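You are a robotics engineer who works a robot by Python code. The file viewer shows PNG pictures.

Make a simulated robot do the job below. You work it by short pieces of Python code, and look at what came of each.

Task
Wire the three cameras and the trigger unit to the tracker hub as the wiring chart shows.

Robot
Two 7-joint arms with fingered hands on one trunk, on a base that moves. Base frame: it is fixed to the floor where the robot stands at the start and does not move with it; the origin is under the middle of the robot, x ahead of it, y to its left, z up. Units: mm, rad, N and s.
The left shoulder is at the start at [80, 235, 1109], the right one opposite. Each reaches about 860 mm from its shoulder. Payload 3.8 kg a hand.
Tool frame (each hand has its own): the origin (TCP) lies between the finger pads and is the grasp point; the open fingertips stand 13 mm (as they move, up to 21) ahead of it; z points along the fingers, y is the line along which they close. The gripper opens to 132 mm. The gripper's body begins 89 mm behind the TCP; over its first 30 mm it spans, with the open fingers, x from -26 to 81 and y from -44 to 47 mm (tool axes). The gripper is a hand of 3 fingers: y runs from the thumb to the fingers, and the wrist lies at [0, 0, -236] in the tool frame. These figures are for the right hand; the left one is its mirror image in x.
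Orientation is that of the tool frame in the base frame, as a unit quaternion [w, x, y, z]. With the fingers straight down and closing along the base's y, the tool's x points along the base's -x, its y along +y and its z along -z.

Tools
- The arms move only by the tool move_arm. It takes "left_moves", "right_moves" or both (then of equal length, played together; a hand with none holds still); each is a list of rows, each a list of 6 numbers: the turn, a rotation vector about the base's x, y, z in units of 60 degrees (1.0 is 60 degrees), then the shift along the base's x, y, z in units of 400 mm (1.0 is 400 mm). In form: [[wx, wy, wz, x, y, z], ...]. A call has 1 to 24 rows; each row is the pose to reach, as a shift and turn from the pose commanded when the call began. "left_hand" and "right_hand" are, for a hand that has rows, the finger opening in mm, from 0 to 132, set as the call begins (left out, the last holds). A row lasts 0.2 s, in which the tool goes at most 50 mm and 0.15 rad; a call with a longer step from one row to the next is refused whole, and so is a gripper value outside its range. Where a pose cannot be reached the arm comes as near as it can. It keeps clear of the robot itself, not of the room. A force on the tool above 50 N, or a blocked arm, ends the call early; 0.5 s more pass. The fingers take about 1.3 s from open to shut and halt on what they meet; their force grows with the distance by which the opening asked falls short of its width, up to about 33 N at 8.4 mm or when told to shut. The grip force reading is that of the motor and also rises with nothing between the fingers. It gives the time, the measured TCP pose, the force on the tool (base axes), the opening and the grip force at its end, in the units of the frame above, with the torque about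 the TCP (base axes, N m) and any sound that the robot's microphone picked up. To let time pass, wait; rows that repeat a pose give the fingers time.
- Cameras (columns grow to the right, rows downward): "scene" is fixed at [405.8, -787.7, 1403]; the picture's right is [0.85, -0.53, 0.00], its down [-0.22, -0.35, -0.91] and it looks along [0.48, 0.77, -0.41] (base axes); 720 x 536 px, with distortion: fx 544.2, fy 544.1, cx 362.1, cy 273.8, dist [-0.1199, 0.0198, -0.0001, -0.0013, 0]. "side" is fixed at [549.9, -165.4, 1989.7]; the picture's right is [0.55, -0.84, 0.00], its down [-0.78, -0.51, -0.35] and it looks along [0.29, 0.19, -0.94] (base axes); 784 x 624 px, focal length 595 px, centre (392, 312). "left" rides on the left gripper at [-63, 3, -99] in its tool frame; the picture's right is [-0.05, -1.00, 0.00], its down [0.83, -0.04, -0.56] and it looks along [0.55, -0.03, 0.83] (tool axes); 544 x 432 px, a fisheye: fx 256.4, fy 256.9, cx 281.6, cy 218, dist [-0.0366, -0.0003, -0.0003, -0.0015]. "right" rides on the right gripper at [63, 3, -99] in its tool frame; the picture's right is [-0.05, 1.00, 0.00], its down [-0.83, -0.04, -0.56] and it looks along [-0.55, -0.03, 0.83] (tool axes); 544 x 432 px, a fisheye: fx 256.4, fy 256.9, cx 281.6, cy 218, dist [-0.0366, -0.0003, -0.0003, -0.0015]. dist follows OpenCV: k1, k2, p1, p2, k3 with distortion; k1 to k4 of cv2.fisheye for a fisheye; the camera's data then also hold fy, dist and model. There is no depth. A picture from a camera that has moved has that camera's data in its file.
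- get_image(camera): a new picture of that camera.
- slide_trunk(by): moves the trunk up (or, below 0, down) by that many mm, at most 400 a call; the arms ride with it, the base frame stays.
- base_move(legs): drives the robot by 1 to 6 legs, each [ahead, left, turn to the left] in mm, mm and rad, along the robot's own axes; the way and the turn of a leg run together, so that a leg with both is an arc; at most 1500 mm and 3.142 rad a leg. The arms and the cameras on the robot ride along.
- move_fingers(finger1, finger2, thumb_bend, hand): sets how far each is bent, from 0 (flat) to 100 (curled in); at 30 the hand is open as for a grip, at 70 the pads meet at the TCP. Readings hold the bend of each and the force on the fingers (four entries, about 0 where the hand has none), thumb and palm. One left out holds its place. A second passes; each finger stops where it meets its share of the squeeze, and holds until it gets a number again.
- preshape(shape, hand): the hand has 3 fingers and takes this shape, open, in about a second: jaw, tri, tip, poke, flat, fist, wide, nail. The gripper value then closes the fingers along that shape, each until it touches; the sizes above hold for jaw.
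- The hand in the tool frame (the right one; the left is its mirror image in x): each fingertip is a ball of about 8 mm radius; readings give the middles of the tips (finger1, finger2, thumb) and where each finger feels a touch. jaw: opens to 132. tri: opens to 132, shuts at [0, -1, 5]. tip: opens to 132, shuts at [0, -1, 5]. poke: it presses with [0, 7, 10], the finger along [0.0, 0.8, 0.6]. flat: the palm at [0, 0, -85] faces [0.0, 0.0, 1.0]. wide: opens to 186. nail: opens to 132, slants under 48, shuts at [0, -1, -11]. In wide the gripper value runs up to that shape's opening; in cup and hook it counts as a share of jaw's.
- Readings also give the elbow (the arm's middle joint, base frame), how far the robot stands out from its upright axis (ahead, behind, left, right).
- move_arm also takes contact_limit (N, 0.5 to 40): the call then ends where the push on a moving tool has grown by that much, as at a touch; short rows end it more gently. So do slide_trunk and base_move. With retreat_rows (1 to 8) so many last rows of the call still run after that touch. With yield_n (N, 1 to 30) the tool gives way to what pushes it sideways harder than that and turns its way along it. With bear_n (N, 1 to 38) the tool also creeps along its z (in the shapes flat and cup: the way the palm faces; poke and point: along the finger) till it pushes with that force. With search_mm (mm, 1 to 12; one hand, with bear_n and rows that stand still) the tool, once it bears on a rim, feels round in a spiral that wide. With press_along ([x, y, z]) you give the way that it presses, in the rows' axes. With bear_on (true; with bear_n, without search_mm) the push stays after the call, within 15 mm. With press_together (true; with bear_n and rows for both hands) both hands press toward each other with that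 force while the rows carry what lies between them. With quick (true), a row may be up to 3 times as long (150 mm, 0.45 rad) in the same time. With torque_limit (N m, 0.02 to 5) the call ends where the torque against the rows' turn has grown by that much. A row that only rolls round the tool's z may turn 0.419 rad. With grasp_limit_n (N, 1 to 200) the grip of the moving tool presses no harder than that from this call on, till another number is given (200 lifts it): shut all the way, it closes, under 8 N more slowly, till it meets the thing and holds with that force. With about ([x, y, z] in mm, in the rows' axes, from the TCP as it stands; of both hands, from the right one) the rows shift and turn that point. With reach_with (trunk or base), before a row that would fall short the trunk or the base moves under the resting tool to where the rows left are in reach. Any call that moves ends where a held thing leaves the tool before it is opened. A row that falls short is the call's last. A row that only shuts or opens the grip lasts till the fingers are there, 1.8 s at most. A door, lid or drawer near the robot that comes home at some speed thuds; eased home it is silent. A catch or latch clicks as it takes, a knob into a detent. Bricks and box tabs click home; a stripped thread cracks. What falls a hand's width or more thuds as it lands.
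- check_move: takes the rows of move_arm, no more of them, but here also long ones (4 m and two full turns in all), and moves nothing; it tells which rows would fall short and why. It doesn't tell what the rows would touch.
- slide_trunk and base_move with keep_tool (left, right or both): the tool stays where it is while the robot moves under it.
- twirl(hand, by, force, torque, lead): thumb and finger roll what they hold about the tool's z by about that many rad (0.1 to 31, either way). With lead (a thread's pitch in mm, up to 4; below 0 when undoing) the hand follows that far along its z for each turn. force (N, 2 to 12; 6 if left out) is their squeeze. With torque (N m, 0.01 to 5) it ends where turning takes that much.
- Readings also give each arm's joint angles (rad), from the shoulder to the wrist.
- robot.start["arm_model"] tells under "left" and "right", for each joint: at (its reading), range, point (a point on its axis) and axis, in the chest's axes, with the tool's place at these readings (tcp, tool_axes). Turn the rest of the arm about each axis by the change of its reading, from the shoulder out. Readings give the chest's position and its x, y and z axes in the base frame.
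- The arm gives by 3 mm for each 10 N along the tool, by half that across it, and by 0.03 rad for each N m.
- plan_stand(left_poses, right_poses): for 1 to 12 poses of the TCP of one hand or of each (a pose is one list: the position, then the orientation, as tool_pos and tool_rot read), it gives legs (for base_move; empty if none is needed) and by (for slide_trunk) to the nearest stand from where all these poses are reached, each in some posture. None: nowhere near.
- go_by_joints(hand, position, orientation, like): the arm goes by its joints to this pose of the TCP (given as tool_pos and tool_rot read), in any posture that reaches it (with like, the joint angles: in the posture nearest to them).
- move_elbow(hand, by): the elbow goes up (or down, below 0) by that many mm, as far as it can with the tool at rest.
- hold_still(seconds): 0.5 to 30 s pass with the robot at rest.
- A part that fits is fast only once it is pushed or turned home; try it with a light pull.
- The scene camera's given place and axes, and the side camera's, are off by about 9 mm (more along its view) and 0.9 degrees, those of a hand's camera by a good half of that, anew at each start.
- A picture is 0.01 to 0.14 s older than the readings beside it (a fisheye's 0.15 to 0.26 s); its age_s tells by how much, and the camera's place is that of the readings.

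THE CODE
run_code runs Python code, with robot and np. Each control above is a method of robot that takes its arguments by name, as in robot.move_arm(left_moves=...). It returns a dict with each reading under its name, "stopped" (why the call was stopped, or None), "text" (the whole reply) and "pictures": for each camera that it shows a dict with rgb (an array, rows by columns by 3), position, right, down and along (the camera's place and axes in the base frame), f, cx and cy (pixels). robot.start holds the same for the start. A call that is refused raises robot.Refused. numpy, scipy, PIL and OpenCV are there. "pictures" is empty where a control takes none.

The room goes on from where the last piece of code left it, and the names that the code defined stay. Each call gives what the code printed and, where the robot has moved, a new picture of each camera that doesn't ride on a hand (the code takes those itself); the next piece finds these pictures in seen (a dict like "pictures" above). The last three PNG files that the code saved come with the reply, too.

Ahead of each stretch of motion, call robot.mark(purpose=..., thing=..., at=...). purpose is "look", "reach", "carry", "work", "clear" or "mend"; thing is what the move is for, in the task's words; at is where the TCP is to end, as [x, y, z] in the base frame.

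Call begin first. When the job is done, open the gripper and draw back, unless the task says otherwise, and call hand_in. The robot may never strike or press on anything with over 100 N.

Request:
begin()

```text
The code runs in /workdir/runs/start0.
time: 0.0
left_tool_pos: [541.8, 200.8, 987.7]
left_tool_rot: [0.0, 0.0, 1.0, 0.0]
left_ft_force: [0.0, 0.3, -0.8]
left_moment: [0.02, 0.01, 0.02]
left_grip_width: 131.9
left_finger_force: 0.1
left_shape: jaw
left_bend: [30.0, 30.0, 30.0]
left_finger forces: [0.0, 0.1, 0.0, 0.1, 0.0, 0.0]
left_fingertips: [[-12.0, 73.9, 4.3], [12.2, 74.5, 5.2], [0.2, -74.9, 4.1]]
left_joint angles: [1.923, 1.126, -1.127, 1.59, -1.417, 1.765, -0.644]
left_elbow: [344.0, 416.4, 1163.0]
right_tool_pos: [407.6, -165.4, 1117.5]
right_tool_rot: [0.001, 0.001, 1.0, 0.001]
right_ft_force: [-1.0, -0.3, 0.2]
right_moment: [0.02, -0.03, 0.01]
right_grip_width: 131.6
right_finger_force: 0.2
right_shape: jaw
right_bend: [30.0, 30.0, 30.0]
right_finger forces: [0.1, 0.0, 0.0, 0.0, 0.0, 0.1]
right_fingertips: [[12.0, 73.9, 4.9], [-11.7, 74.6, 4.9], [0.0, -75.8, 3.4]]
right_joint angles: [2.101, 1.173, -0.874, 1.887, 2.054, -2.011, -0.211]
right_elbow: [325.5, -418.9, 1214.6]
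trunk travel left (down, up): [-400.0, 82.0]
robot x, y, heading: [-0.3, 0.7, -0.003]
stands out: [629.0, 280.0, 485.0, 489.0]
chest position: [33.2, 1.0, 1100.6]
chest axes: [[0.9148, 0.0, -0.4039], [0.0, 1.0, 0.0], [0.4039, 0.0, 0.9148]]
at 0 s; pictures: scene, side
```

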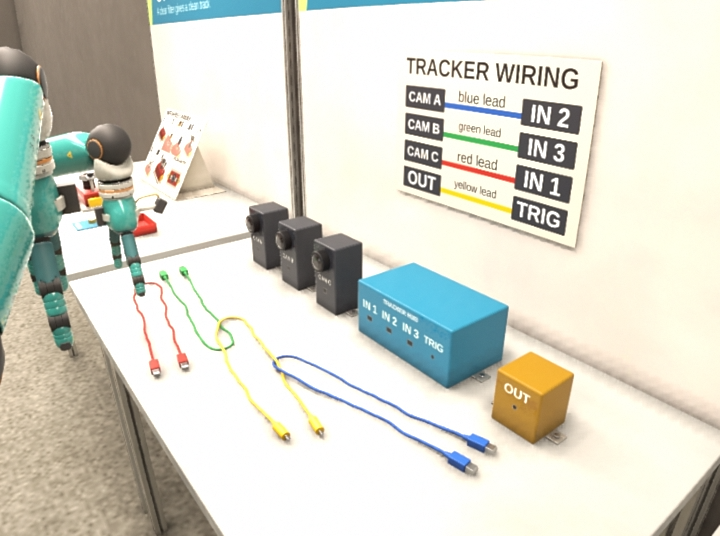

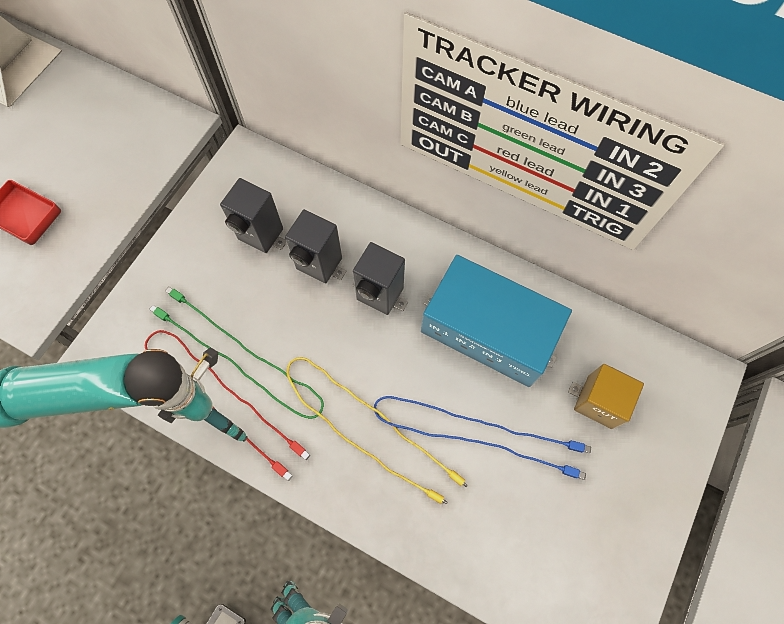

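```python
from PIL import Image
import cv2, json
print(robot.start.keys())
print(robot.start['pictures'].keys())
for k,v in robot.start['pictures'].items():
    print(k,{a:(b if a!='rgb' else b.shape) for a,b in v.items()})
print(robot.start['arm_model'])
P={}
for c in ['left','right','scene','side']:
    r=robot.get_image(camera=c)
    P[c]=r['pictures'][c]
    print(c,{a:(b if a!='rgb' else b.shape) for a,b in P[c].items()})
def save(img,name,scale=1,box=None):
    a=img if box is None else img[box[1]:box[3],box[0]:box[2]]
    a=cv2.resize(a,None,fx=scale,fy=scale,interpolation=cv2.INTER_CUBIC)
    Image.fromarray(a).save(name)
save(P['left']['rgb'],'l.png',2); save(P['right']['rgb'],'r.png',2); save(P['scene']['rgb'],'s.png',3,(220,170,600,470))
```

```text
dict_keys(['stopped', 'text', 'time', 'left_tool_pos', 'left_tool_rot', 'left_ft_force', 'left_moment', 'left_grip_width', 'left_finger_force', 'left_shape', 'left_bend', 'left_finger forces', 'left_fingertips', 'left_joint angles', 'left_elbow', 'right_tool_pos', 'right_tool_rot', 'right_ft_force', 'right_moment', 'right_grip_width', 'right_finger_force', 'right_shape', 'right_bend', 'right_finger forces', 'right_fingertips', 'right_joint angles', 'right_elbow', 'trunk travel left (down, up)', 'robot x, y, heading', 'stands out', 'chest position', 'chest axes', 'pictures', 'arm_model'])
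dict_keys(['scene', 'right', 'left', 'side'])
scene {'position': array([ 405.8, -787.7, 1403. ]), 'right': array([ 0.8495, -0.5275,  0.    ]), 'down': array([-0.218 , -0.3511, -0.9106]), 'along': array([ 0.4804,  0.7736, -0.4133]), 'f': 544.2, 'cx': 362.1, 'cy': 273.8, 'fy': 544.1, 'dist': array([-1.199e-01,  1.980e-02, -1.000e-04, -1.300e-03,  0.000e+00]), 'model': 'radial', 'age_s': 0.118, 'rgb': (536, 720, 3)}
right {'position': array([ 346.2, -161.9, 1216.9]), 'right': array([ 5.440e-02,  9.986e-01, -9.000e-04]), 'down': array([ 0.83  , -0.0448,  0.556 ]), 'along': array([ 0.5551, -0.031 , -0.8312]), 'f': 256.4, 'cx': 281.6, 'cy': 218.0, 'fy': 256.9, 'dist': array([-0.0366, -0.0003, -0.0003, -0.0015]), 'model': 'fisheye', 'age_s': 0.204, 'rgb': (432, 544, 3)}
left {'position': array([ 603.4,  204.4, 1087.5]), 'right': array([ 0.0523, -0.9986,  0.0018]), 'down': array([-0.8302, -0.0424,  0.5558]), 'along': array([-0.5551, -0.0305, -0.8313]), 'f': 256.4, 'cx': 281.6, 'cy': 218.0, 'fy': 256.9, 'dist': array([-0.0366, -0.0003, -0.0003, -0.0015]), 'model': 'fisheye', 'age_s': 0.179, 'rgb': (432, 544, 3)}
side {'position': array([ 549.9, -165.4, 1989.7]), 'right': array([ 0.5495, -0.8355,  0.    ]), 'down': array([-0.7825, -0.5146, -0.3506]), 'along': array([ 0.2929,  0.1926, -0.9365]), 'f': 595.2, 'cx': 392.0, 'cy': 312.0, 'age_s': 0.107, 'rgb': (624, 784, 3)}
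{'left': {'at': [1.9237, 1.12539, -1.12766, 1.59034, -1.41668, 1.764, -0.64455], 'range': [[-1.15192, 2.96706], [-0.40143, 2.56563], [-2.56563, 2.56563], [0.03491, 2.51327], [-2.86234, 2.86234], [-2.00713, 2.00713], [-3.00197, 3.00197]], 'point': [[20.0, 173.9, 0.0], [39.1, 234.8, 26.2], [100.7, 296.0, 68.9], [258.4, 416.0, 180.9], [321.5, 359.5, 233.6], [415.0, 200.8, 317.3], [437.2, 200.8, 267.0]], 'axis': [[0.0, -0.9553, -0.2955], [-0.3456, -0.2773, 0.8965], [-0.6364, -0.6328, -0.4411], [0.6079, -0.0595, -0.7918], [-0.4622, 0.7843, -0.4138], [0.7313, 0.6011, 0.3224], [-0.4035, 0.0001, 0.915]], 'slides': [False, False, False, False, False, False, False], 'tcp': [510.4, 200.8, 101.1], 'tool_axes': [[-0.915, -0.0004, -0.4035], [-0.0003, 1.0, -0.0003], [0.4035, -0.0001, -0.915]]}, 'right': {'at': [2.10068, 1.17304, -0.87528, 1.8867, 2.0539, -2.0101, -0.21084], 'range': [[-1.15192, 2.96706], [-0.40143, 2.56563], [-2.56563, 2.56563], [0.03491, 2.51327], [-2.86234, 2.86234], [-2.00713, 2.00713], [-3.00197, 3.00197]], 'point': [[20.0, -173.9, 0.0], [37.6, -233.8, 29.3], [91.2, -295.4, 81.2], [221.8, -417.6, 222.1], [239.3, -344.6, 287.7], [239.8, -165.6, 382.2], [262.0, -165.6, 331.9]], 'axis': [[0.0, -0.9553, 0.2955], [0.5054, -0.255, -0.8243], [0.5544, -0.6361, 0.5367], [-0.8117, -0.2709, 0.5174], [0.0025, 0.8843, 0.4669], [0.8943, -0.2109, 0.3947], [0.404, 0.0009, -0.9148]], 'slides': [False, False, False, False, False, False, False], 'tcp': [335.3, -165.4, 166.0], 'tool_axes': [[-0.9148, 0.0016, -0.404], [0.0011, 1.0, 0.0015], [0.404, 0.0009, -0.9148]]}}
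left {'position': array([ 603.4,  204.4, 1087.5]), 'right': array([ 0.0523, -0.9986,  0.0018]), 'down': array([-0.8302, -0.0424,  0.5558]), 'along': array([-0.5551, -0.0305, -0.8313]), 'f': 256.4, 'cx': 281.6, 'cy': 218.0, 'fy': 256.9, 'dist': array([-0.0366, -0.0003, -0.0003, -0.0015]), 'model': 'fisheye', 'age_s': 0.179, 'rgb': (432, 544, 3)}
right {'position': array([ 346.2, -161.9, 1216.9]), 'right': array([ 5.440e-02,  9.986e-01, -9.000e-04]), 'down': array([ 0.83  , -0.0448,  0.556 ]), 'along': array([ 0.5551, -0.031 , -0.8312]), 'f': 256.4, 'cx': 281.6, 'cy': 218.0, 'fy': 256.9, 'dist': array([-0.0366, -0.0003, -0.0003, -0.0015]), 'model': 'fisheye', 'age_s': 0.204, 'rgb': (432, 544, 3)}
scene {'position': array([ 405.8, -787.7, 1403. ]), 'right': array([ 0.8495, -0.5275,  0.    ]), 'down': array([-0.218 , -0.3511, -0.9106]), 'along': array([ 0.4804,  0.7736, -0.4133]), 'f': 544.2, 'cx': 362.1, 'cy': 273.8, 'fy': 544.1, 'dist': array([-1.199e-01,  1.980e-02, -1.000e-04, -1.300e-03,  0.000e+00]), 'model': 'radial', 'age_s': 0.118, 'rgb': (536, 720, 3)}
side {'position': array([ 549.9, -165.4, 1989.7]), 'right': array([ 0.5495, -0.8355,  0.    ]), 'down': array([-0.7825, -0.5146, -0.3506]), 'along': array([ 0.2929,  0.1926, -0.9365]), 'f': 595.2, 'cx': 392.0, 'cy': 312.0, 'age_s': 0.107, 'rgb': (624, 784, 3)}
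at 0 s; pictures: l.png, r.png, s.png
```

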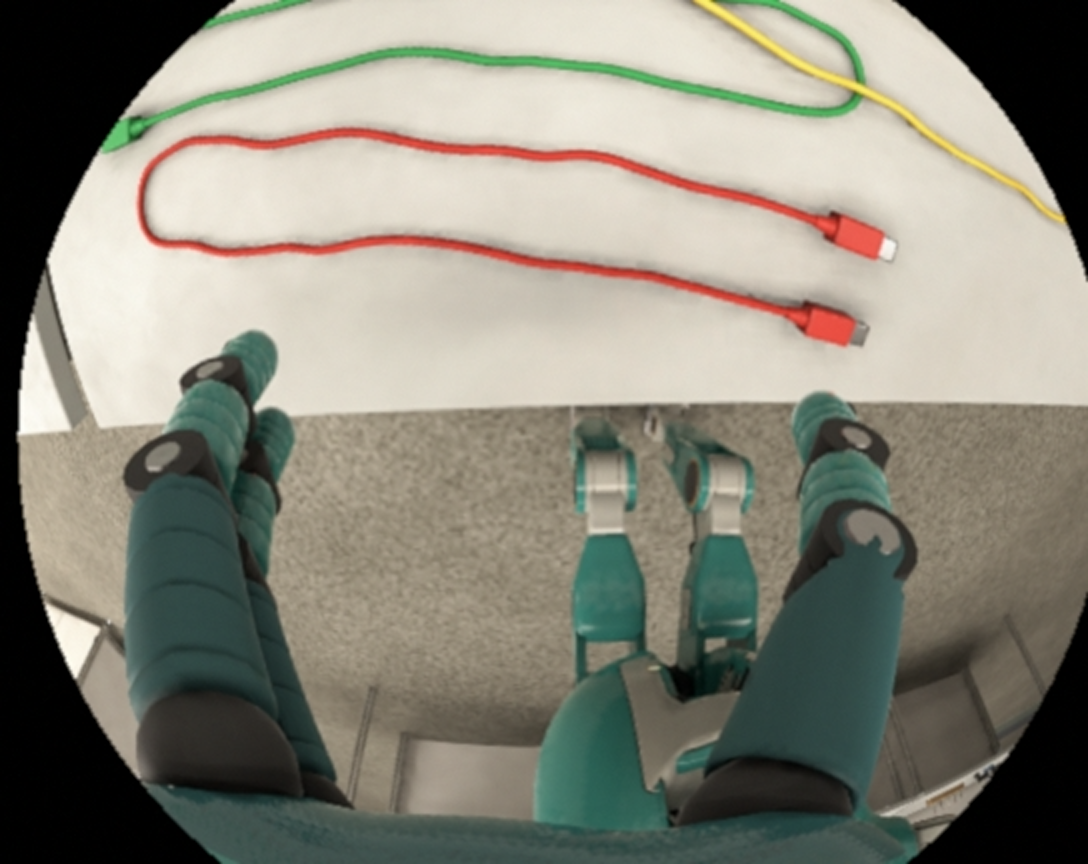

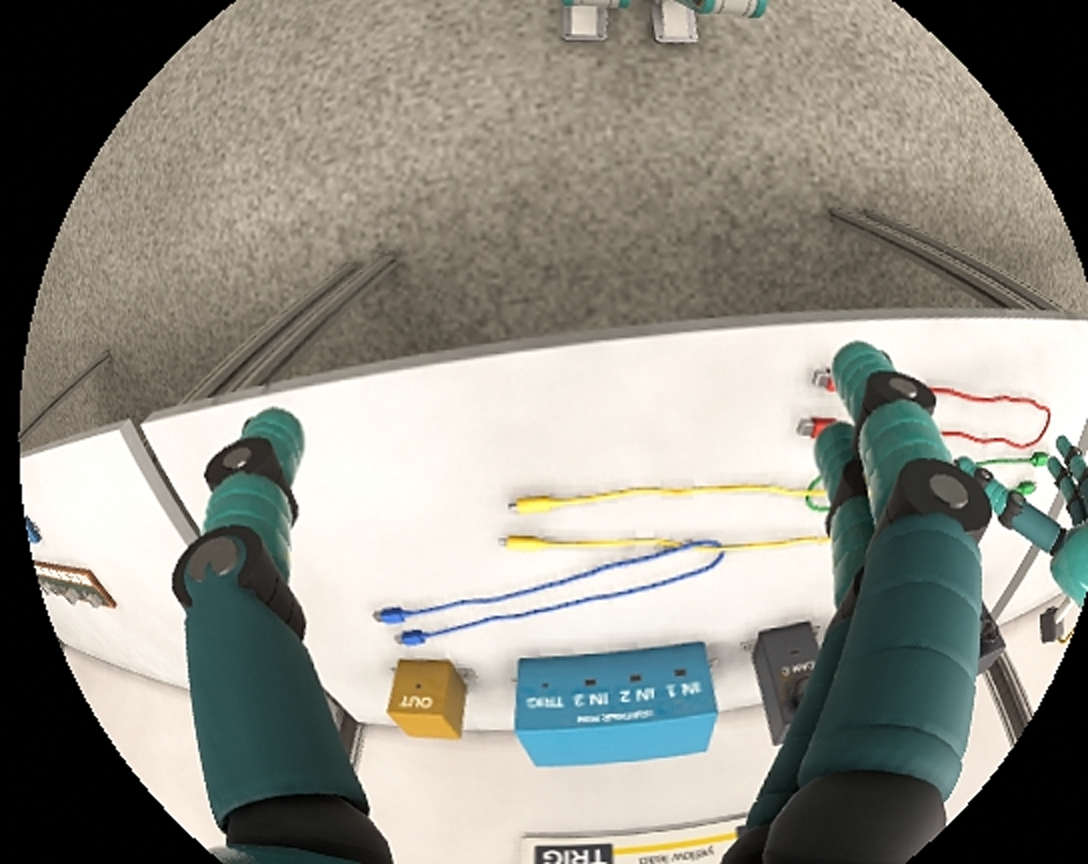

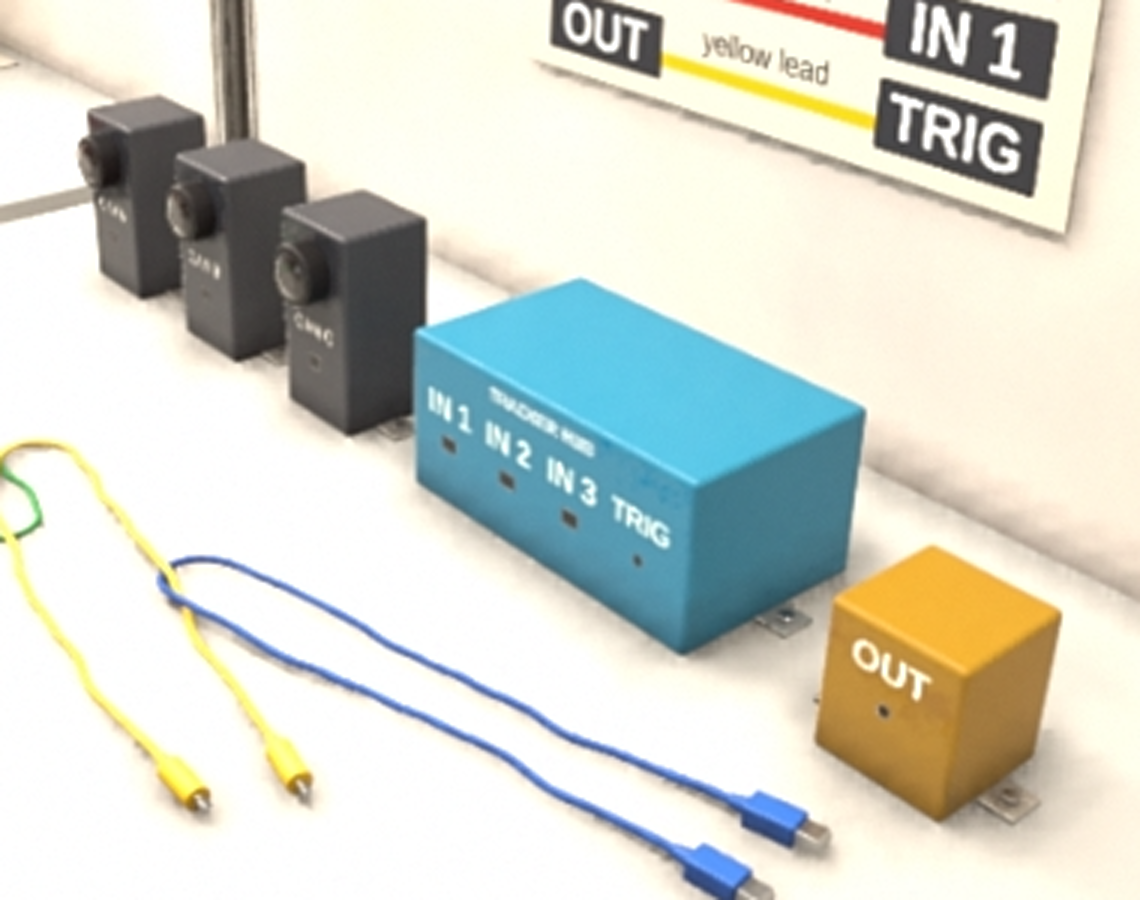

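```python
def grab(c,n=1):
    ims=[];p=None
    for i in range(n):
        p=robot.get_image(camera=c)['pictures'][c]; ims.append(p['rgb'].astype(np.float32))
    p=dict(p); p['rgb']=np.clip(np.mean(ims,0)+.5,0,255).astype(np.uint8); return p
import time
t=time.time()
for c in ['left','right','scene','side']: P[c]=grab(c,6)
print(time.time()-t)
P0=dict(P)
def crop(img,box,scale,grid=None):
    a=img[box[1]:box[3],box[0]:box[2]]
    a=cv2.resize(a,None,fx=scale,fy=scale,interpolation=cv2.INTER_CUBIC).copy()
    if grid:
        for x in range((box[0]//grid+1)*grid,box[2],grid):
            X=int((x-box[0]+.5)*scale); cv2.line(a,(X,0),(X,8),(255,0,255),1); cv2.putText(a,str(x),(X-12,20),0,0.4,(255,0,255),1)
        for y in range((box[1]//grid+1)*grid,box[3],grid):
            Y=int((y-box[1]+.5)*scale); cv2.line(a,(0,Y),(8,Y),(255,0,255),1); cv2.putText(a,str(y),(10,Y+4),0,0.4,(255,0,255),1)
    return a
def sv(a,n): Image.fromarray(a).save(n)
sv(crop(P['side']['rgb'],(130,160,430,500),4,20),'a.png')
sv(crop(P['side']['rgb'],(360,240,660,520),4,20),'b.png')
sv(crop(P['right']['rgb'],(170,170,450,400),5,20),'c.png')
```

```text
14.559892416000366
at 0 s; pictures: a.png, b.png, c.png
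```

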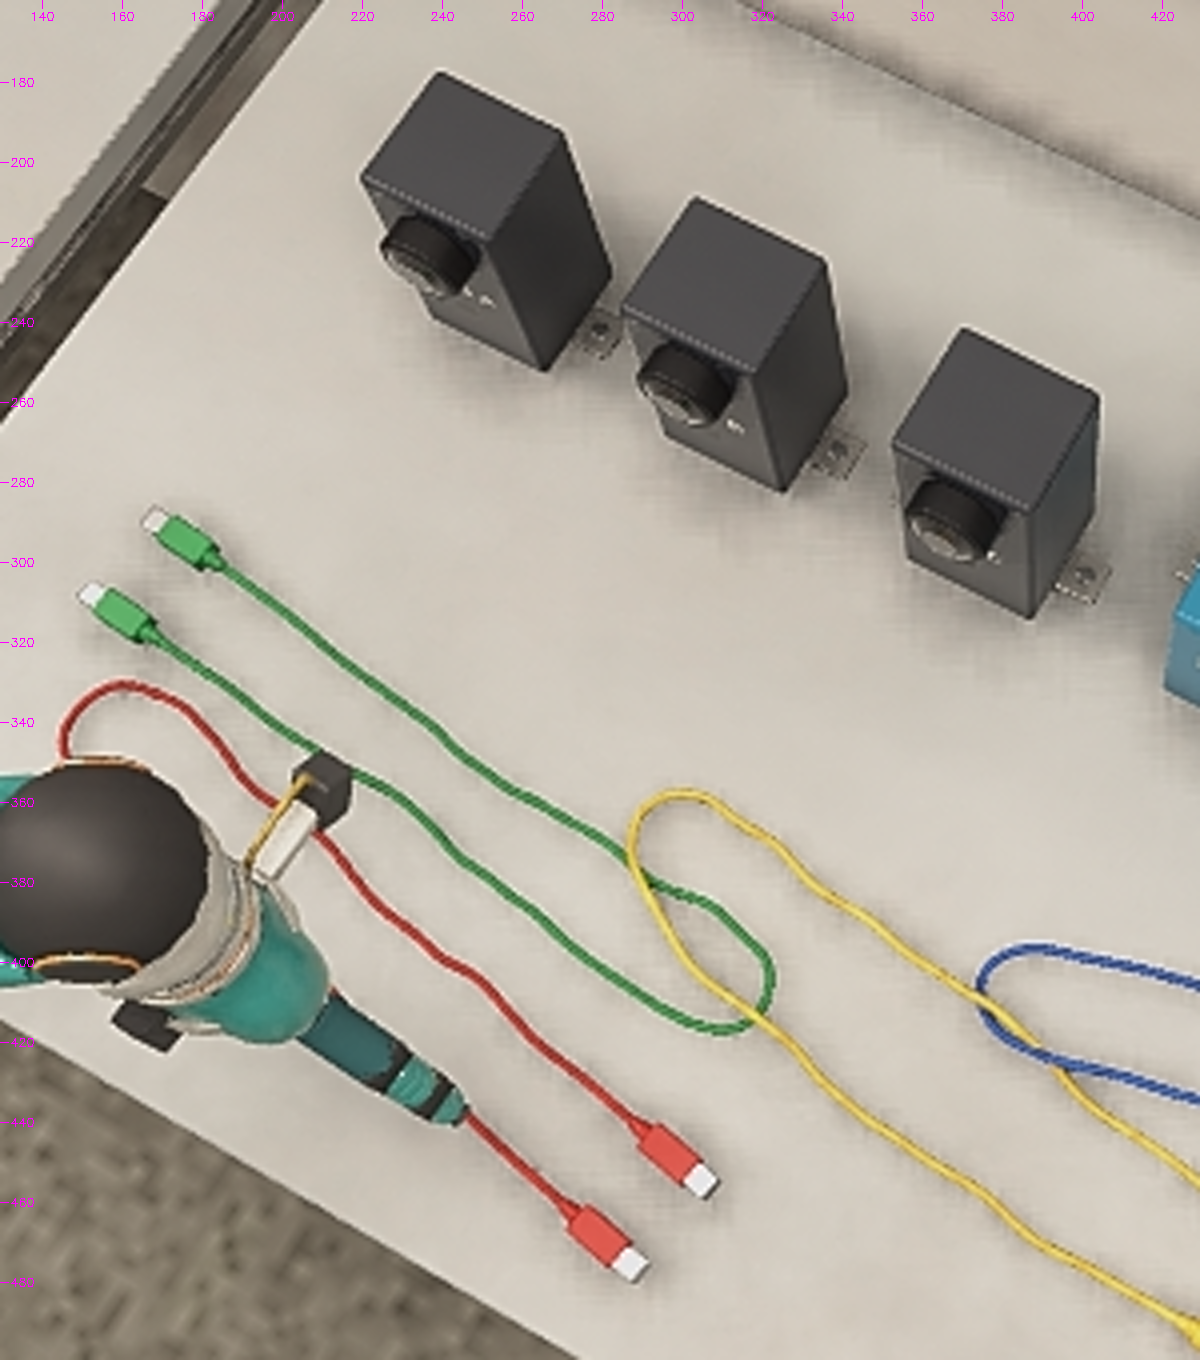

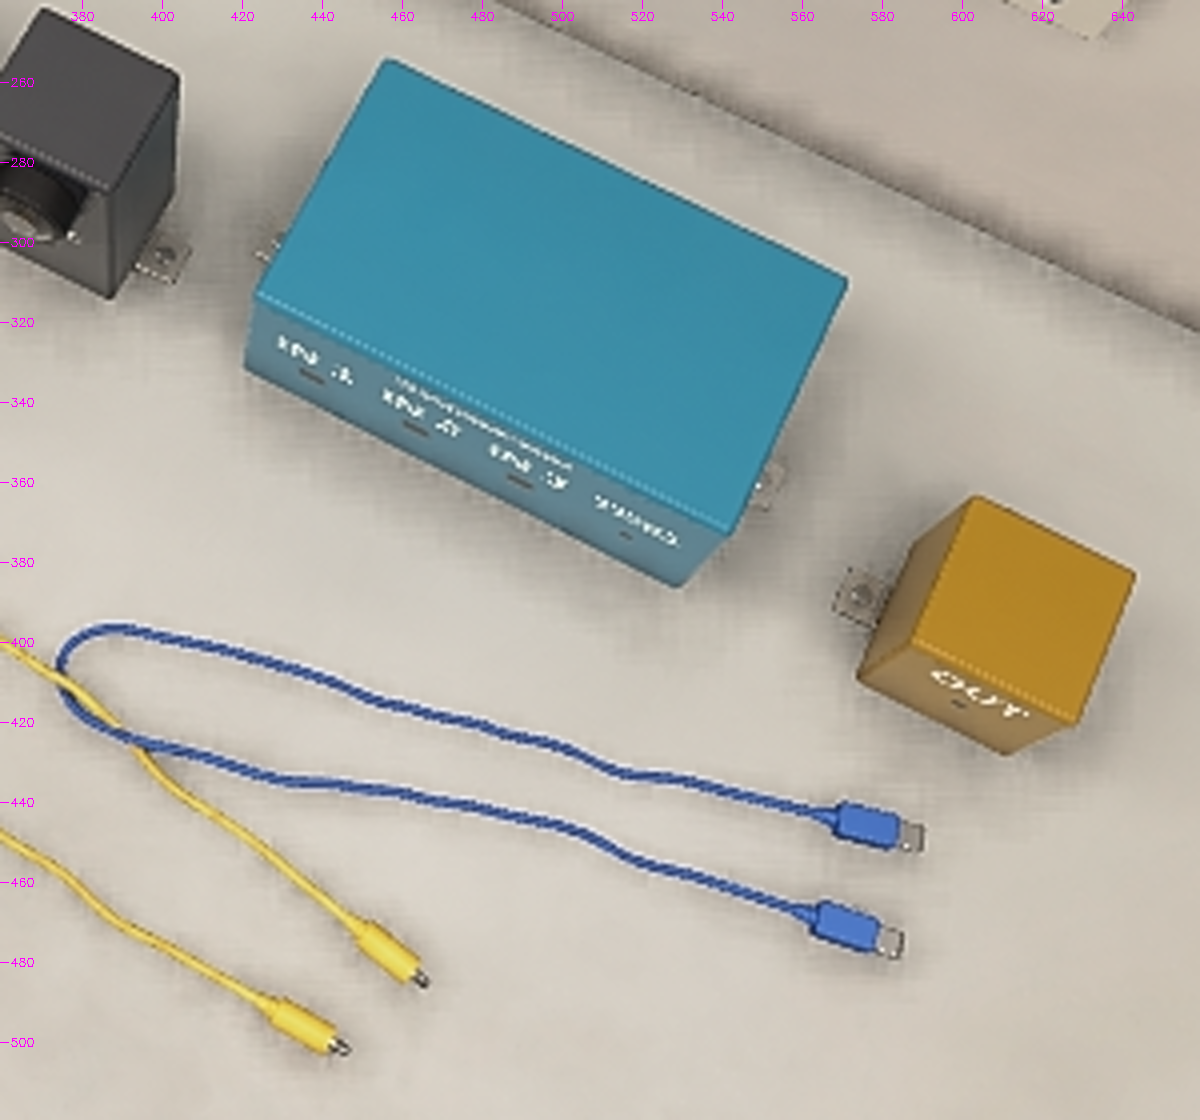

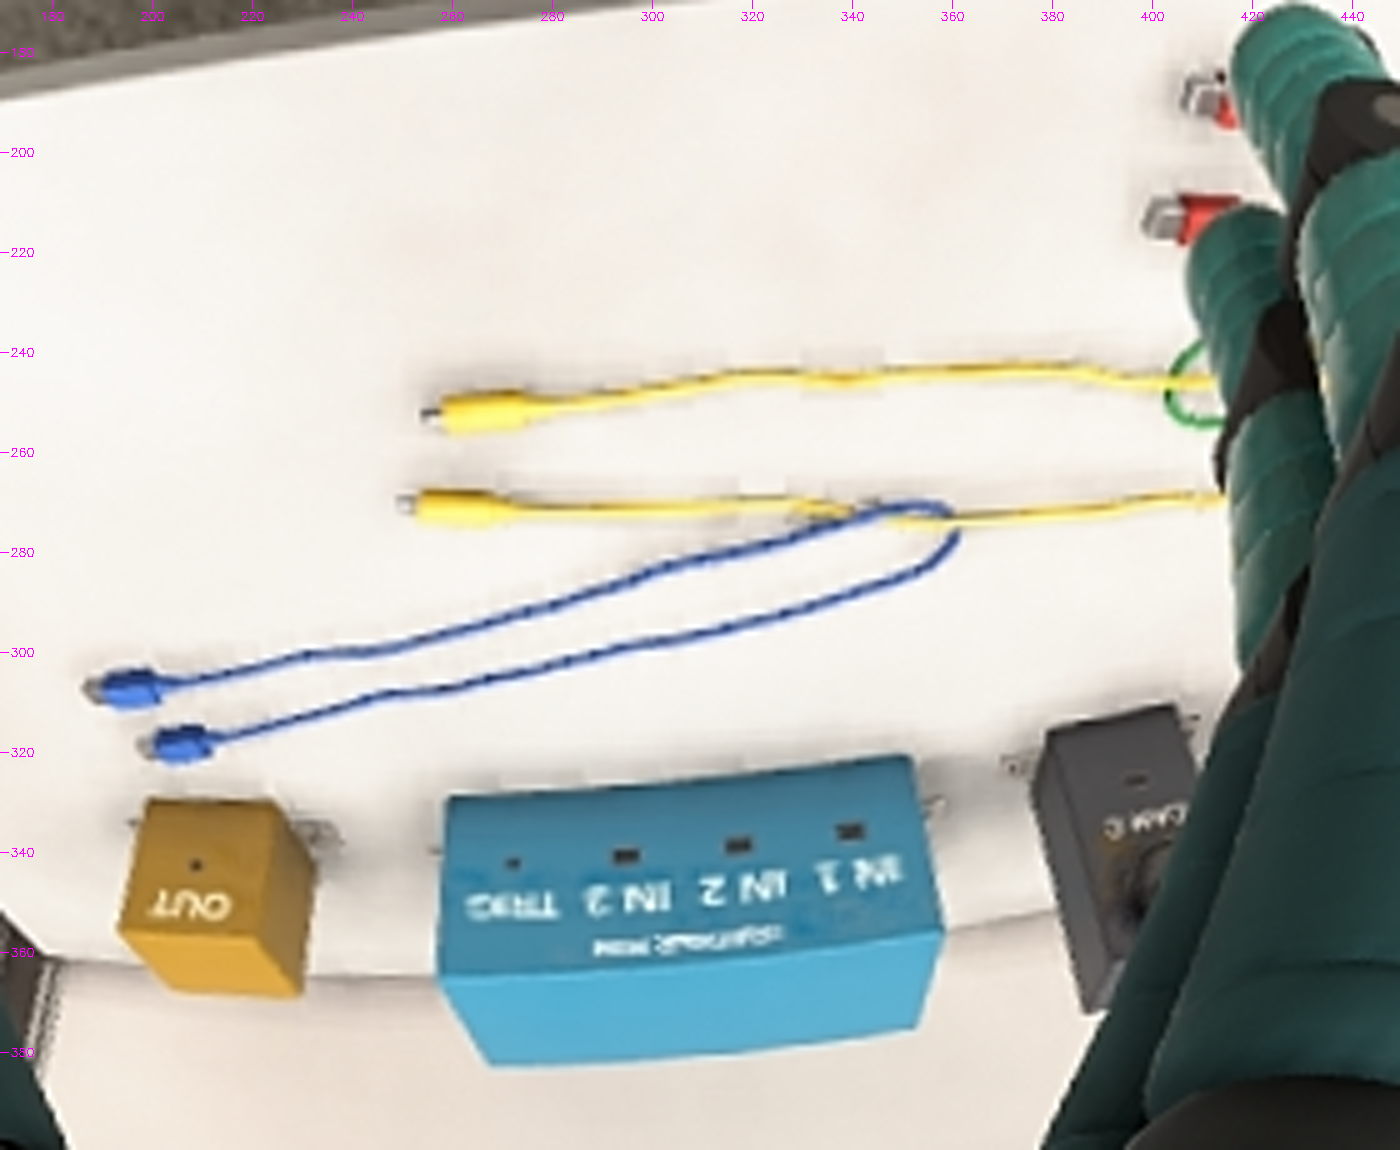

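```python
from scipy.spatial.transform import Rotation as Rot
from scipy.optimize import least_squares
np.set_printoptions(precision=2,suppress=True,linewidth=150)
def camR(p):
    M=np.array([p['right'],p['down'],p['along']]).T
    u,s,vt=np.linalg.svd(M); return u@vt
def proj_c(p,Xc):
    Xc=np.atleast_2d(Xc); m=p.get('model'); f=p['f']; fy=p.get('fy',f)
    if m=='fisheye':
        r=np.hypot(Xc[:,0],Xc[:,1])+1e-12; th=np.arctan2(r,Xc[:,2]); k=p['dist']
        td=th*(1+k[0]*th**2+k[1]*th**4+k[2]*th**6+k[3]*th**8)
        x=Xc[:,0]/r*td; y=Xc[:,1]/r*td
    else:
        x=Xc[:,0]/Xc[:,2]; y=Xc[:,1]/Xc[:,2]
        if m=='radial':
            k1,k2,p1,p2,k3=p['dist']; r2=x*x+y*y; g=1+k1*r2+k2*r2**2+k3*r2**3
            x,y=x*g+2*p1*x*y+p2*(r2+2*x*x), y*g+p1*(r2+2*y*y)+2*p2*x*y
    return np.stack([f*x+p['cx'],fy*y+p['cy']],1)
def proj(p,X):
    X=np.atleast_2d(np.array(X,float)); return proj_c(p,(X-p['position'])@camR(p))
def ray_c(p,uv):
    m=p.get('model'); f=p['f']; fy=p.get('fy',f)
    x=(uv[0]-p['cx'])/f; y=(uv[1]-p['cy'])/fy
    if m=='fisheye':
        td=np.hypot(x,y)+1e-12; th=td; k=p['dist']
        for i in range(20): th=td/(1+k[0]*th**2+k[1]*th**4+k[2]*th**6+k[3]*th**8)
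        return np.array([x/td*np.sin(th),y/td*np.sin(th),np.cos(th)])
    if m=='radial':
        q=cv2.undistortPoints(np.array([[[uv[0],uv[1]]]],float),np.array([[f,0,p['cx']],[0,fy,p['cy']],[0,0,1]]),p['dist'])[0,0]; x,y=q
    v=np.array([x,y,1.]); return v/np.linalg.norm(v)
def ray(p,uv): return camR(p)@ray_c(p,uv)
def onz(p,uv,z):
    d=ray(p,uv); return p['position']+d*(z-p['position'][2])/d[2]
def onplane(p,uv,X0,n):
    d=ray(p,uv); return p['position']+d*np.dot(X0-p['position'],n)/np.dot(d,n)
def tri(obs):
    A=np.zeros((3,3));b=np.zeros(3)
    for p,uv in obs:
        d=ray(p,uv);M=np.eye(3)-np.outer(d,d);A+=M;b+=M@p['position']
    return np.linalg.solve(A,b)
sv(crop(P['scene']['rgb'],(120,190,380,390),5,20),'a.png')
sv(crop(P['scene']['rgb'],(340,250,600,490),5,20),'b.png')
sv(crop(P['left']['rgb'],(330,60,500,200),7,10),'c.png')
```

```text
at 0 s; pictures: a.png, b.png, c.png
```

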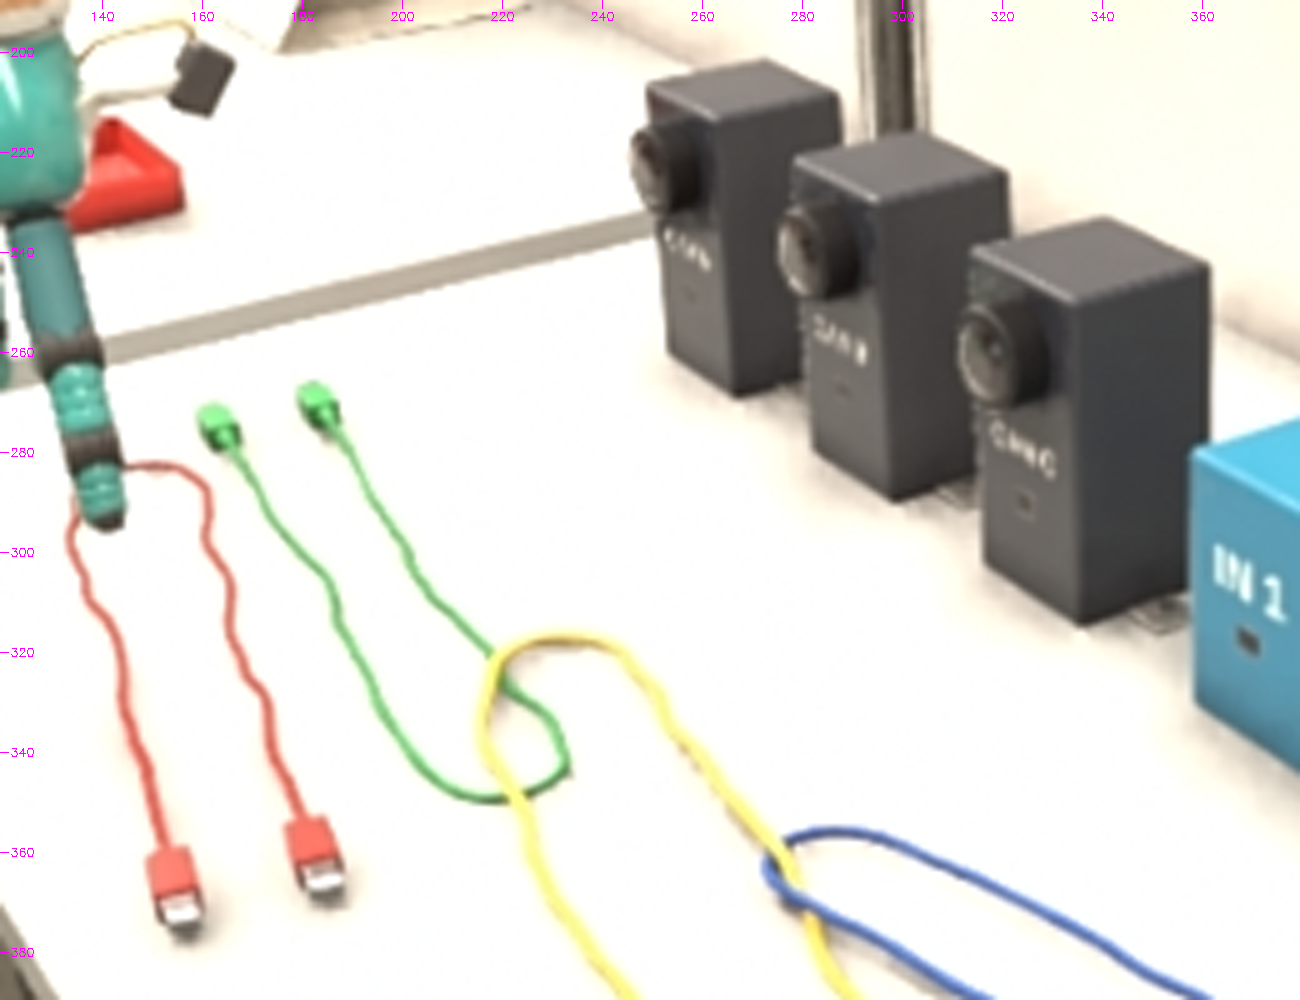

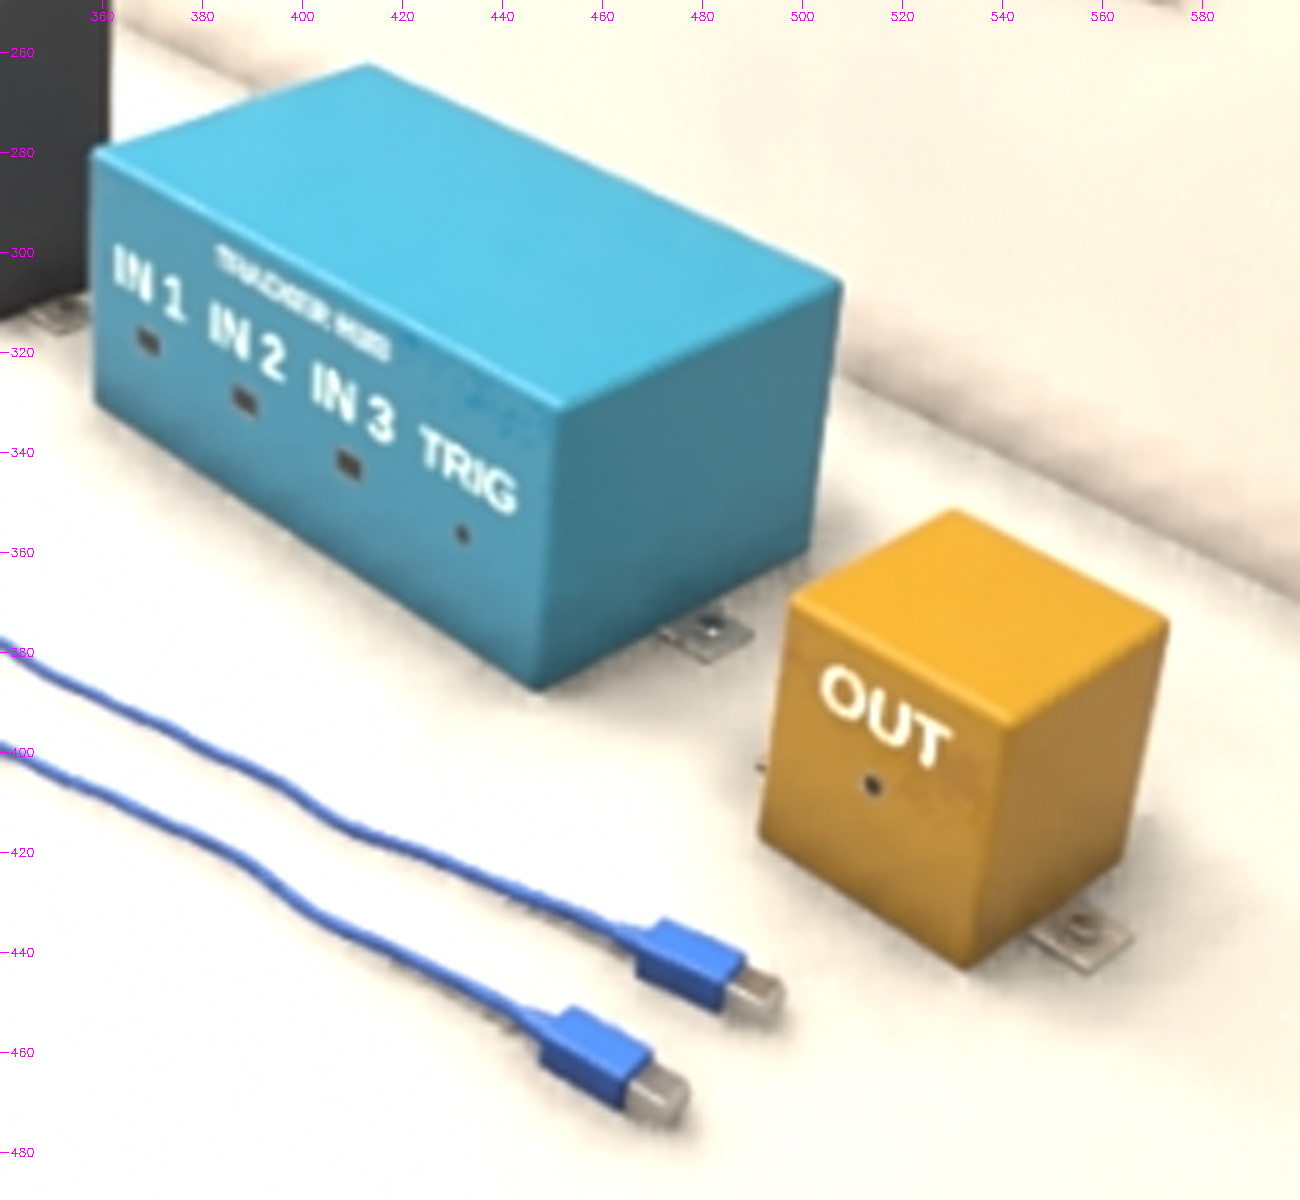

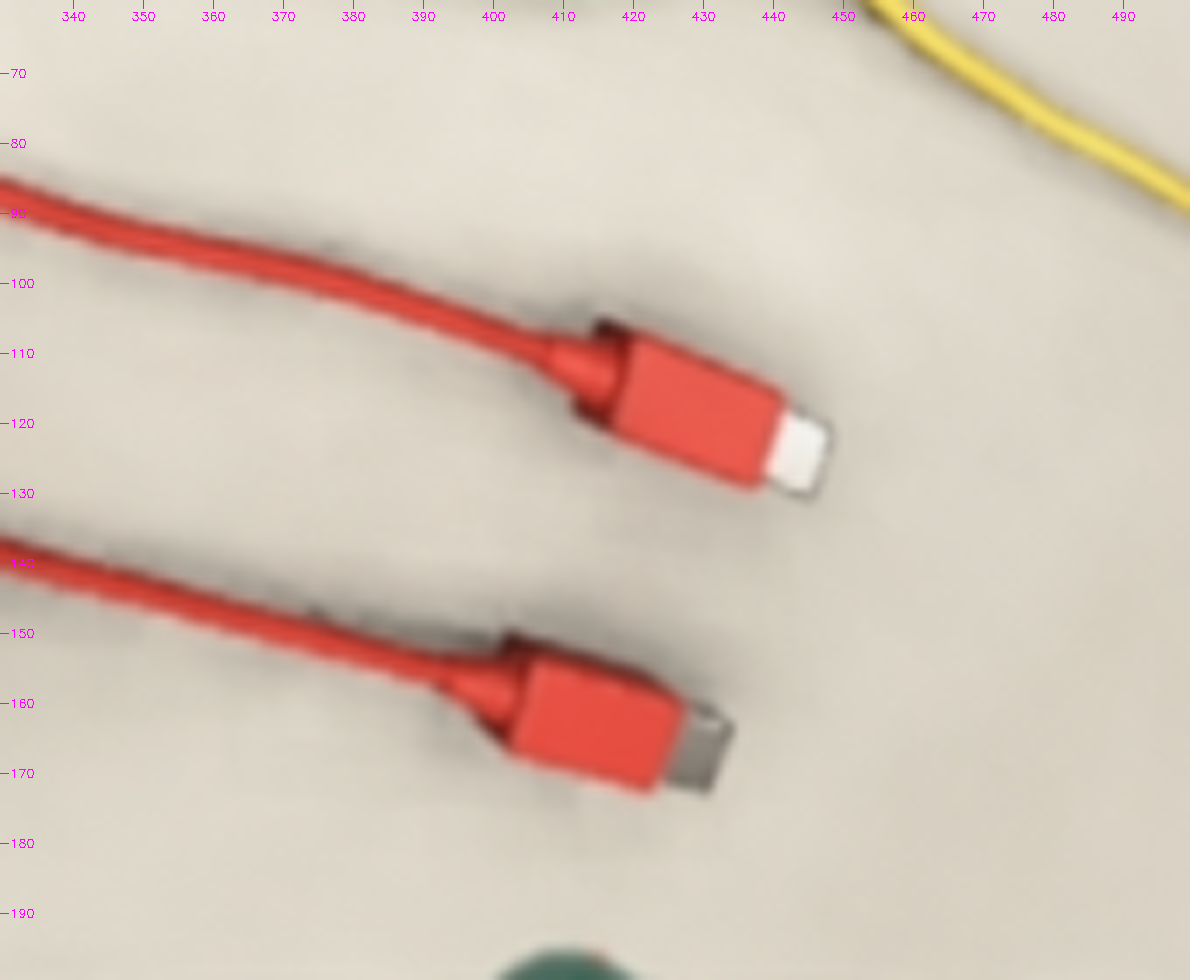

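```python
def cv(box,s): return lambda X,Y:(box[0]+X/s-.5,box[1]+Y/s-.5)
OBS=[]
def add(cam,f,d):
    for k,v in d.items(): OBS.append((cam,k,f(*v)))
add('side',cv((130,160),4),{'A.tBL':(440,71),'A.tBR':(563,131),'A.tFR':(488,238),'A.tFL':(361,177),'A.bFR':(545,372),
 'B.tBL':(696,197),'B.tBR':(826,259),'B.tFR':(754,373),'B.tFL':(622,309),'B.bFR':(785,492),
 'C.tBL':(964,327),'C.tBR':(1100,394),'C.tFR':(1030,512),'C.tFL':(892,443),'C.bFR':(1031,619),'C.bFL':(907,556),
 'r1':(599,1237),'r1t':(630,1264),'r2':(670,1154),'r2t':(702,1181),'g1':(121,612),'g2':(184,539)})
add('side',cv((360,240),4),{'H.tBL':(387,58),'H.tBR':(849,281),'H.tFR':(731,531),'H.tFL':(256,292),'H.bFL':(244,368),'H.bFR':(679,588),
 'IN1':(312,376),'IN2':(416,429),'IN3':(520,481),'TRIG':(626,536),
 'O.tBL':(975,495),'O.tBR':(1137,574),'O.tFR':(1076,723),'O.tFL':(912,642),'O.bFL':(857,678),'O.bFR':(1006,755),'OUT':(959,704),
 'b1':(846,926),'b2':(867,826),'y1':(303,1026),'y1t':(348,1049),'y2':(388,952),'y2t':(428,984)})
add('scene',cv((120,190),5),{'A.tFL':(647,84),'A.tBL':(765,59),'A.tBR':(838,94),'A.tFR':(718,119),'A.bFR':(737,397),'CA':(689,295),
 'B.tFL':(795,160),'B.tBL':(918,132),'B.tBR':(1006,170),'B.tFR':(880,200),'B.bFR':(895,501),'CB':(843,389),
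 'C.tFL':(971,249),'C.tBL':(1107,216),'C.tBR':(1210,263),'C.tFR':(1073,300),'C.bFR':(1083,626),'C.bFL':(984,562),'CC':(1024,502),
 'r1':(172,868),'r1t':(180,905),'r2':(312,838),'r2t':(322,872),'g1':(216,417),'g2':(316,394)})
add('scene',cv((340,250),5),{'H.tFL':(91,151),'H.tBL':(369,63),'H.tBR':(843,283),'H.tFR':(558,411),'H.bFL':(95,403),'H.bFR':(537,692),'H.bBR':(809,547),
 'IN1':(148,342),'IN2':(244,401),'IN3':(348,465),'TRIG':(462,534),
 'O.tFL':(790,597),'O.tBL':(955,507),'O.tBR':(1169,620),'O.tFR':(1008,724),'O.bFL':(759,835),'O.bFR':(966,970),'OUT':(873,785),'b1':(597,1040),'b2':(692,951)})
add('right',cv((170,170),5),{'H.bFR':(445,797),'H.bFL':(911,755),'H.tFR':(439,980),'H.tFL':(945,932),'H.tBR':(490,1066),'H.tBL':(917,1028),
 'TRIG':(513,863),'IN3':(626,856),'IN2':(738,845),'IN1':(850,831),
 'O.bFR':(147,799),'O.bFL':(277,801),'O.tFR':(119,931),'O.tFL':(256,935),'O.tBR':(171,993),'O.tBL':(302,997),'OUT':(196,865),
 'C.bFR':(1047,730),'C.bFL':(1174,704),'CC':(1135,780),'b1':(128,685),'b2':(180,741),'y1':(484,411),'y1t':(421,414),'y2':(454,507),'y2t':(397,504)})
add('left',cv((330,60),7),{'r1':(597,724),'r1t':(697,752),'r2':(698,410),'r2t':(797,450)})
names=sorted(set(o[1] for o in OBS))
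for n in names:
    ob=[(P0[c],uv) for c,k,uv in OBS if k==n]
    if len(ob)>1: print(n,len(ob),tri(ob))
```

```text
A.bFR 2 [857.05 361.59 867.32]
A.tBL 2 [ 914.55  434.35 1011.41]
A.tBR 2 [ 921.88  365.5  1010.17]
A.tFL 2 [ 849.53  429.55 1010.21]
A.tFR 2 [ 857.22  359.35 1010.27]
B.bFR 2 [871.65 217.14 867.01]
B.tBL 2 [ 927.8   291.32 1010.78]
B.tBR 2 [ 935.21  221.02 1011.47]
B.tFL 2 [ 862.53  284.57 1010.65]
B.tFR 2 [ 870.    214.17 1011.56]
C.bFL 3 [876.82 135.63 872.46]
C.bFR 3 [883.53  64.16 872.27]
C.tBL 2 [ 942.84  147.71 1010.91]
C.tBR 2 [ 949.07   76.85 1011.56]
C.tFL 2 [ 876.19  141.96 1011.22]
C.tFR 2 [ 883.21   71.28 1011.26]
CC 2 [856.35  80.32 926.81]
H.bFL 3 [890.05  -9.81 871.83]
H.bFR 3 [ 912.11 -244.59  870.05]
H.tBL 3 [1024.17    1.28  978.31]
H.tBR 3 [1046.08 -232.44  976.82]
H.tFL 3 [889.73  -9.56 977.64]
H.tFR 3 [ 912.27 -243.07  976.04]
IN1 3 [891.01 -45.69 914.07]
IN2 3 [ 895.84 -100.21  914.07]
IN3 3 [ 901.27 -154.02  913.68]
O.bFL 3 [ 921.83 -336.25  868.82]
O.bFR 3 [ 928.94 -412.5   868.1 ]
O.tBL 3 [ 996.85 -329.41  955.72]
O.tBR 3 [1002.99 -406.04  956.99]
O.tFL 3 [ 921.06 -335.86  953.74]
O.tFR 3 [ 928.47 -411.93  954.15]
OUT 3 [ 922.7  -374.38  911.95]
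TRIG 3 [ 906.11 -208.73  913.58]
b1 3 [ 814.43 -383.63  875.7 ]
b2 3 [ 860.49 -370.89  875.49]
g1 2 [629.75 453.45 875.19]
g2 2 [677.61 452.25 876.59]
r1 3 [524.48  69.55 872.84]
r1t 3 [522.33  49.92 870.67]
r2 3 [572.75  64.99 873.29]
r2t 3 [570.78  45.34 871.3 ]
y1 2 [ 646.28 -200.09  874.  ]
y1t 2 [ 648.72 -222.68  872.13]
y2 2 [ 694.5  -215.7   874.26]
y2t 2 [ 692.2 -237.7  874.4]
at 0 s; pictures: none, as the robot has not moved
```

```python
def adj(p,x):
    q=dict(p); R=camR(p)@Rot.from_rotvec(x[3:6]).as_matrix()
    q['position']=p['position']+camR(p)@x[:3]; q['right'],q['down'],q['along']=R.T; return q
cams=['scene','side','right','left']
boxes=['A','B','C','H','O']
free=['r1','r1t','r2','r2t','g1','g2','b1','b2','y1','y1t','y2','y2t']
ports={'CA':'A','CB':'B','CC':'C','IN1':'H','IN2':'H','IN3':'H','TRIG':'H','OUT':'O'}
def unpack(x):
    d={};i=0
    for c in cams: d[c]=x[i:i+6];i+=6
    d['z0']=x[i];i+=1
    for b in boxes: d[b]=x[i:i+6];i+=6   # front centre x,y,yaw,w,d,h
    for f in free: d[f]=x[i:i+3];i+=3
    for p in ports: d[p]=x[i:i+2];i+=2
    return d
def pt(d,n):
    if n in free: return d[n]
    if n in ports:
        b=d[ports[n]]; v=np.array([-np.sin(b[2]),np.cos(b[2])]); return np.r_[b[:2]+v*d[n][0],d['z0']+d[n][1]]
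    b=d[n[0]]; u=np.array([np.cos(b[2]),np.sin(b[2])]); v=np.array([-u[1],u[0]])
    return np.r_[b[:2]+(u*b[4] if n[3]=='B' else 0)+v*b[3]/2*(1 if n[4]=='L' else -1),d['z0']+(b[5] if n[2]=='t' else 0)]
x0=[0]*24+[866]+[853,395,.1,70,65,143, 866,250,.1,70,65,143, 880,105,.1,70,65,143, 901,-127,.1,235,135,107, 925,-374,.1,76,75,87]
for f in free: x0+=list(tri([(P0[c],uv) for c,k,uv in OBS if k==f]))
x0+=[0,46,0,46,0,46,81,46,27,46,-27,46,-81,46,0,46]
x0=np.array(x0,float)
def res(x):
    d=unpack(x); Q={c:adj(P0[c],d[c]) for c in cams}; r=[]
    for c,k,uv in OBS: r+=list((proj(Q[c],pt(d,k))[0]-uv)/(0.35 if k in ports else 0.6))
    for c in cams:
        s=1 if c in('scene','side') else .55
        r+=list(d[c][:3]/(np.array([4.5,4.5,7])*s))+list(d[c][3:]/(0.009*s))
    for p in('CA','CB','CC'): r+=[d[p][0]/0.5,(d[p][1]-d['IN2'][1])/3]
    r+=[(d[a][2]-d['r1'][2])/0.7 for a in ('r2','g1','g2','b1','b2')]
    return np.array(r)
s=least_squares(res,x0,loss='soft_l1'); D=unpack(s.x)
for k,v in D.items(): print(k,np.round(v,4).tolist())
print(np.sqrt(np.mean(s.fun**2)))
Q0={c:adj(P0[c],D[c]) for c in cams}
for p in ports: print(p,pt(D,p))
```

```text
scene [3.1279, 7.4829, 5.738, 0.0054, 0.0168, 0.0036]
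side [-1.0163, -2.2928, -16.5214, -0.0013, 0.0067, -0.0005]
right [2.402, -0.5512, 0.2078, 0.0016, 0.001, -0.0024]
left [2.4494, 0.8848, -0.6671, -0.0005, 0.0015, 0.0011]
z0 863.0624
A [869.5351, 394.7541, 0.091, 71.6613, 67.2638, 141.6101]
B [881.6868, 247.6756, 0.1017, 71.5441, 67.1274, 142.1048]
C [893.8936, 102.1235, 0.0835, 72.4282, 67.4752, 142.7219]
H [912.3812, -130.12, 0.0843, 239.9153, 139.6608, 107.0374]
O [935.0146, -381.7173, 0.0826, 77.6453, 78.3803, 86.2631]
r1 [530.849, 64.3508, 871.9264]
r1t [528.5288, 44.2998, 870.3692]
r2 [579.2565, 59.1826, 871.8489]
r2t [577.118, 39.1151, 869.9833]
g1 [644.3282, 451.6114, 871.8887]
g2 [692.7201, 451.2336, 871.9886]
b1 [823.4236, -390.5486, 871.9619]
b2 [870.0239, -378.0164, 871.8009]
y1 [648.0572, -203.2193, 869.4543]
y1t [650.9687, -226.2296, 866.7917]
y2 [697.466, -219.1161, 868.8863]
y2t [695.4324, -241.5789, 868.6033]
CA [0.1241, 42.1179]
CB [0.1447, 42.5861]
CC [0.2833, 42.0901]
IN1 [84.0735, 41.9882]
IN2 [28.1056, 42.1943]
IN3 [-27.2087, 42.315]
TRIG [-83.1057, 42.4588]
OUT [0.3383, 41.6575]
0.6219248259727855
CA [869.52 394.88 905.18]
CB [881.67 247.82 905.65]
CC [893.87 102.41 905.15]
IN1 [905.3  -46.34 905.05]
IN2 [ 910.02 -102.11  905.26]
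IN3 [ 914.67 -157.23  905.38]
TRIG [ 919.38 -212.93  905.52]
OUT [ 934.99 -381.38  904.72]
at 0 s; pictures: none, as the robot has not moved
```

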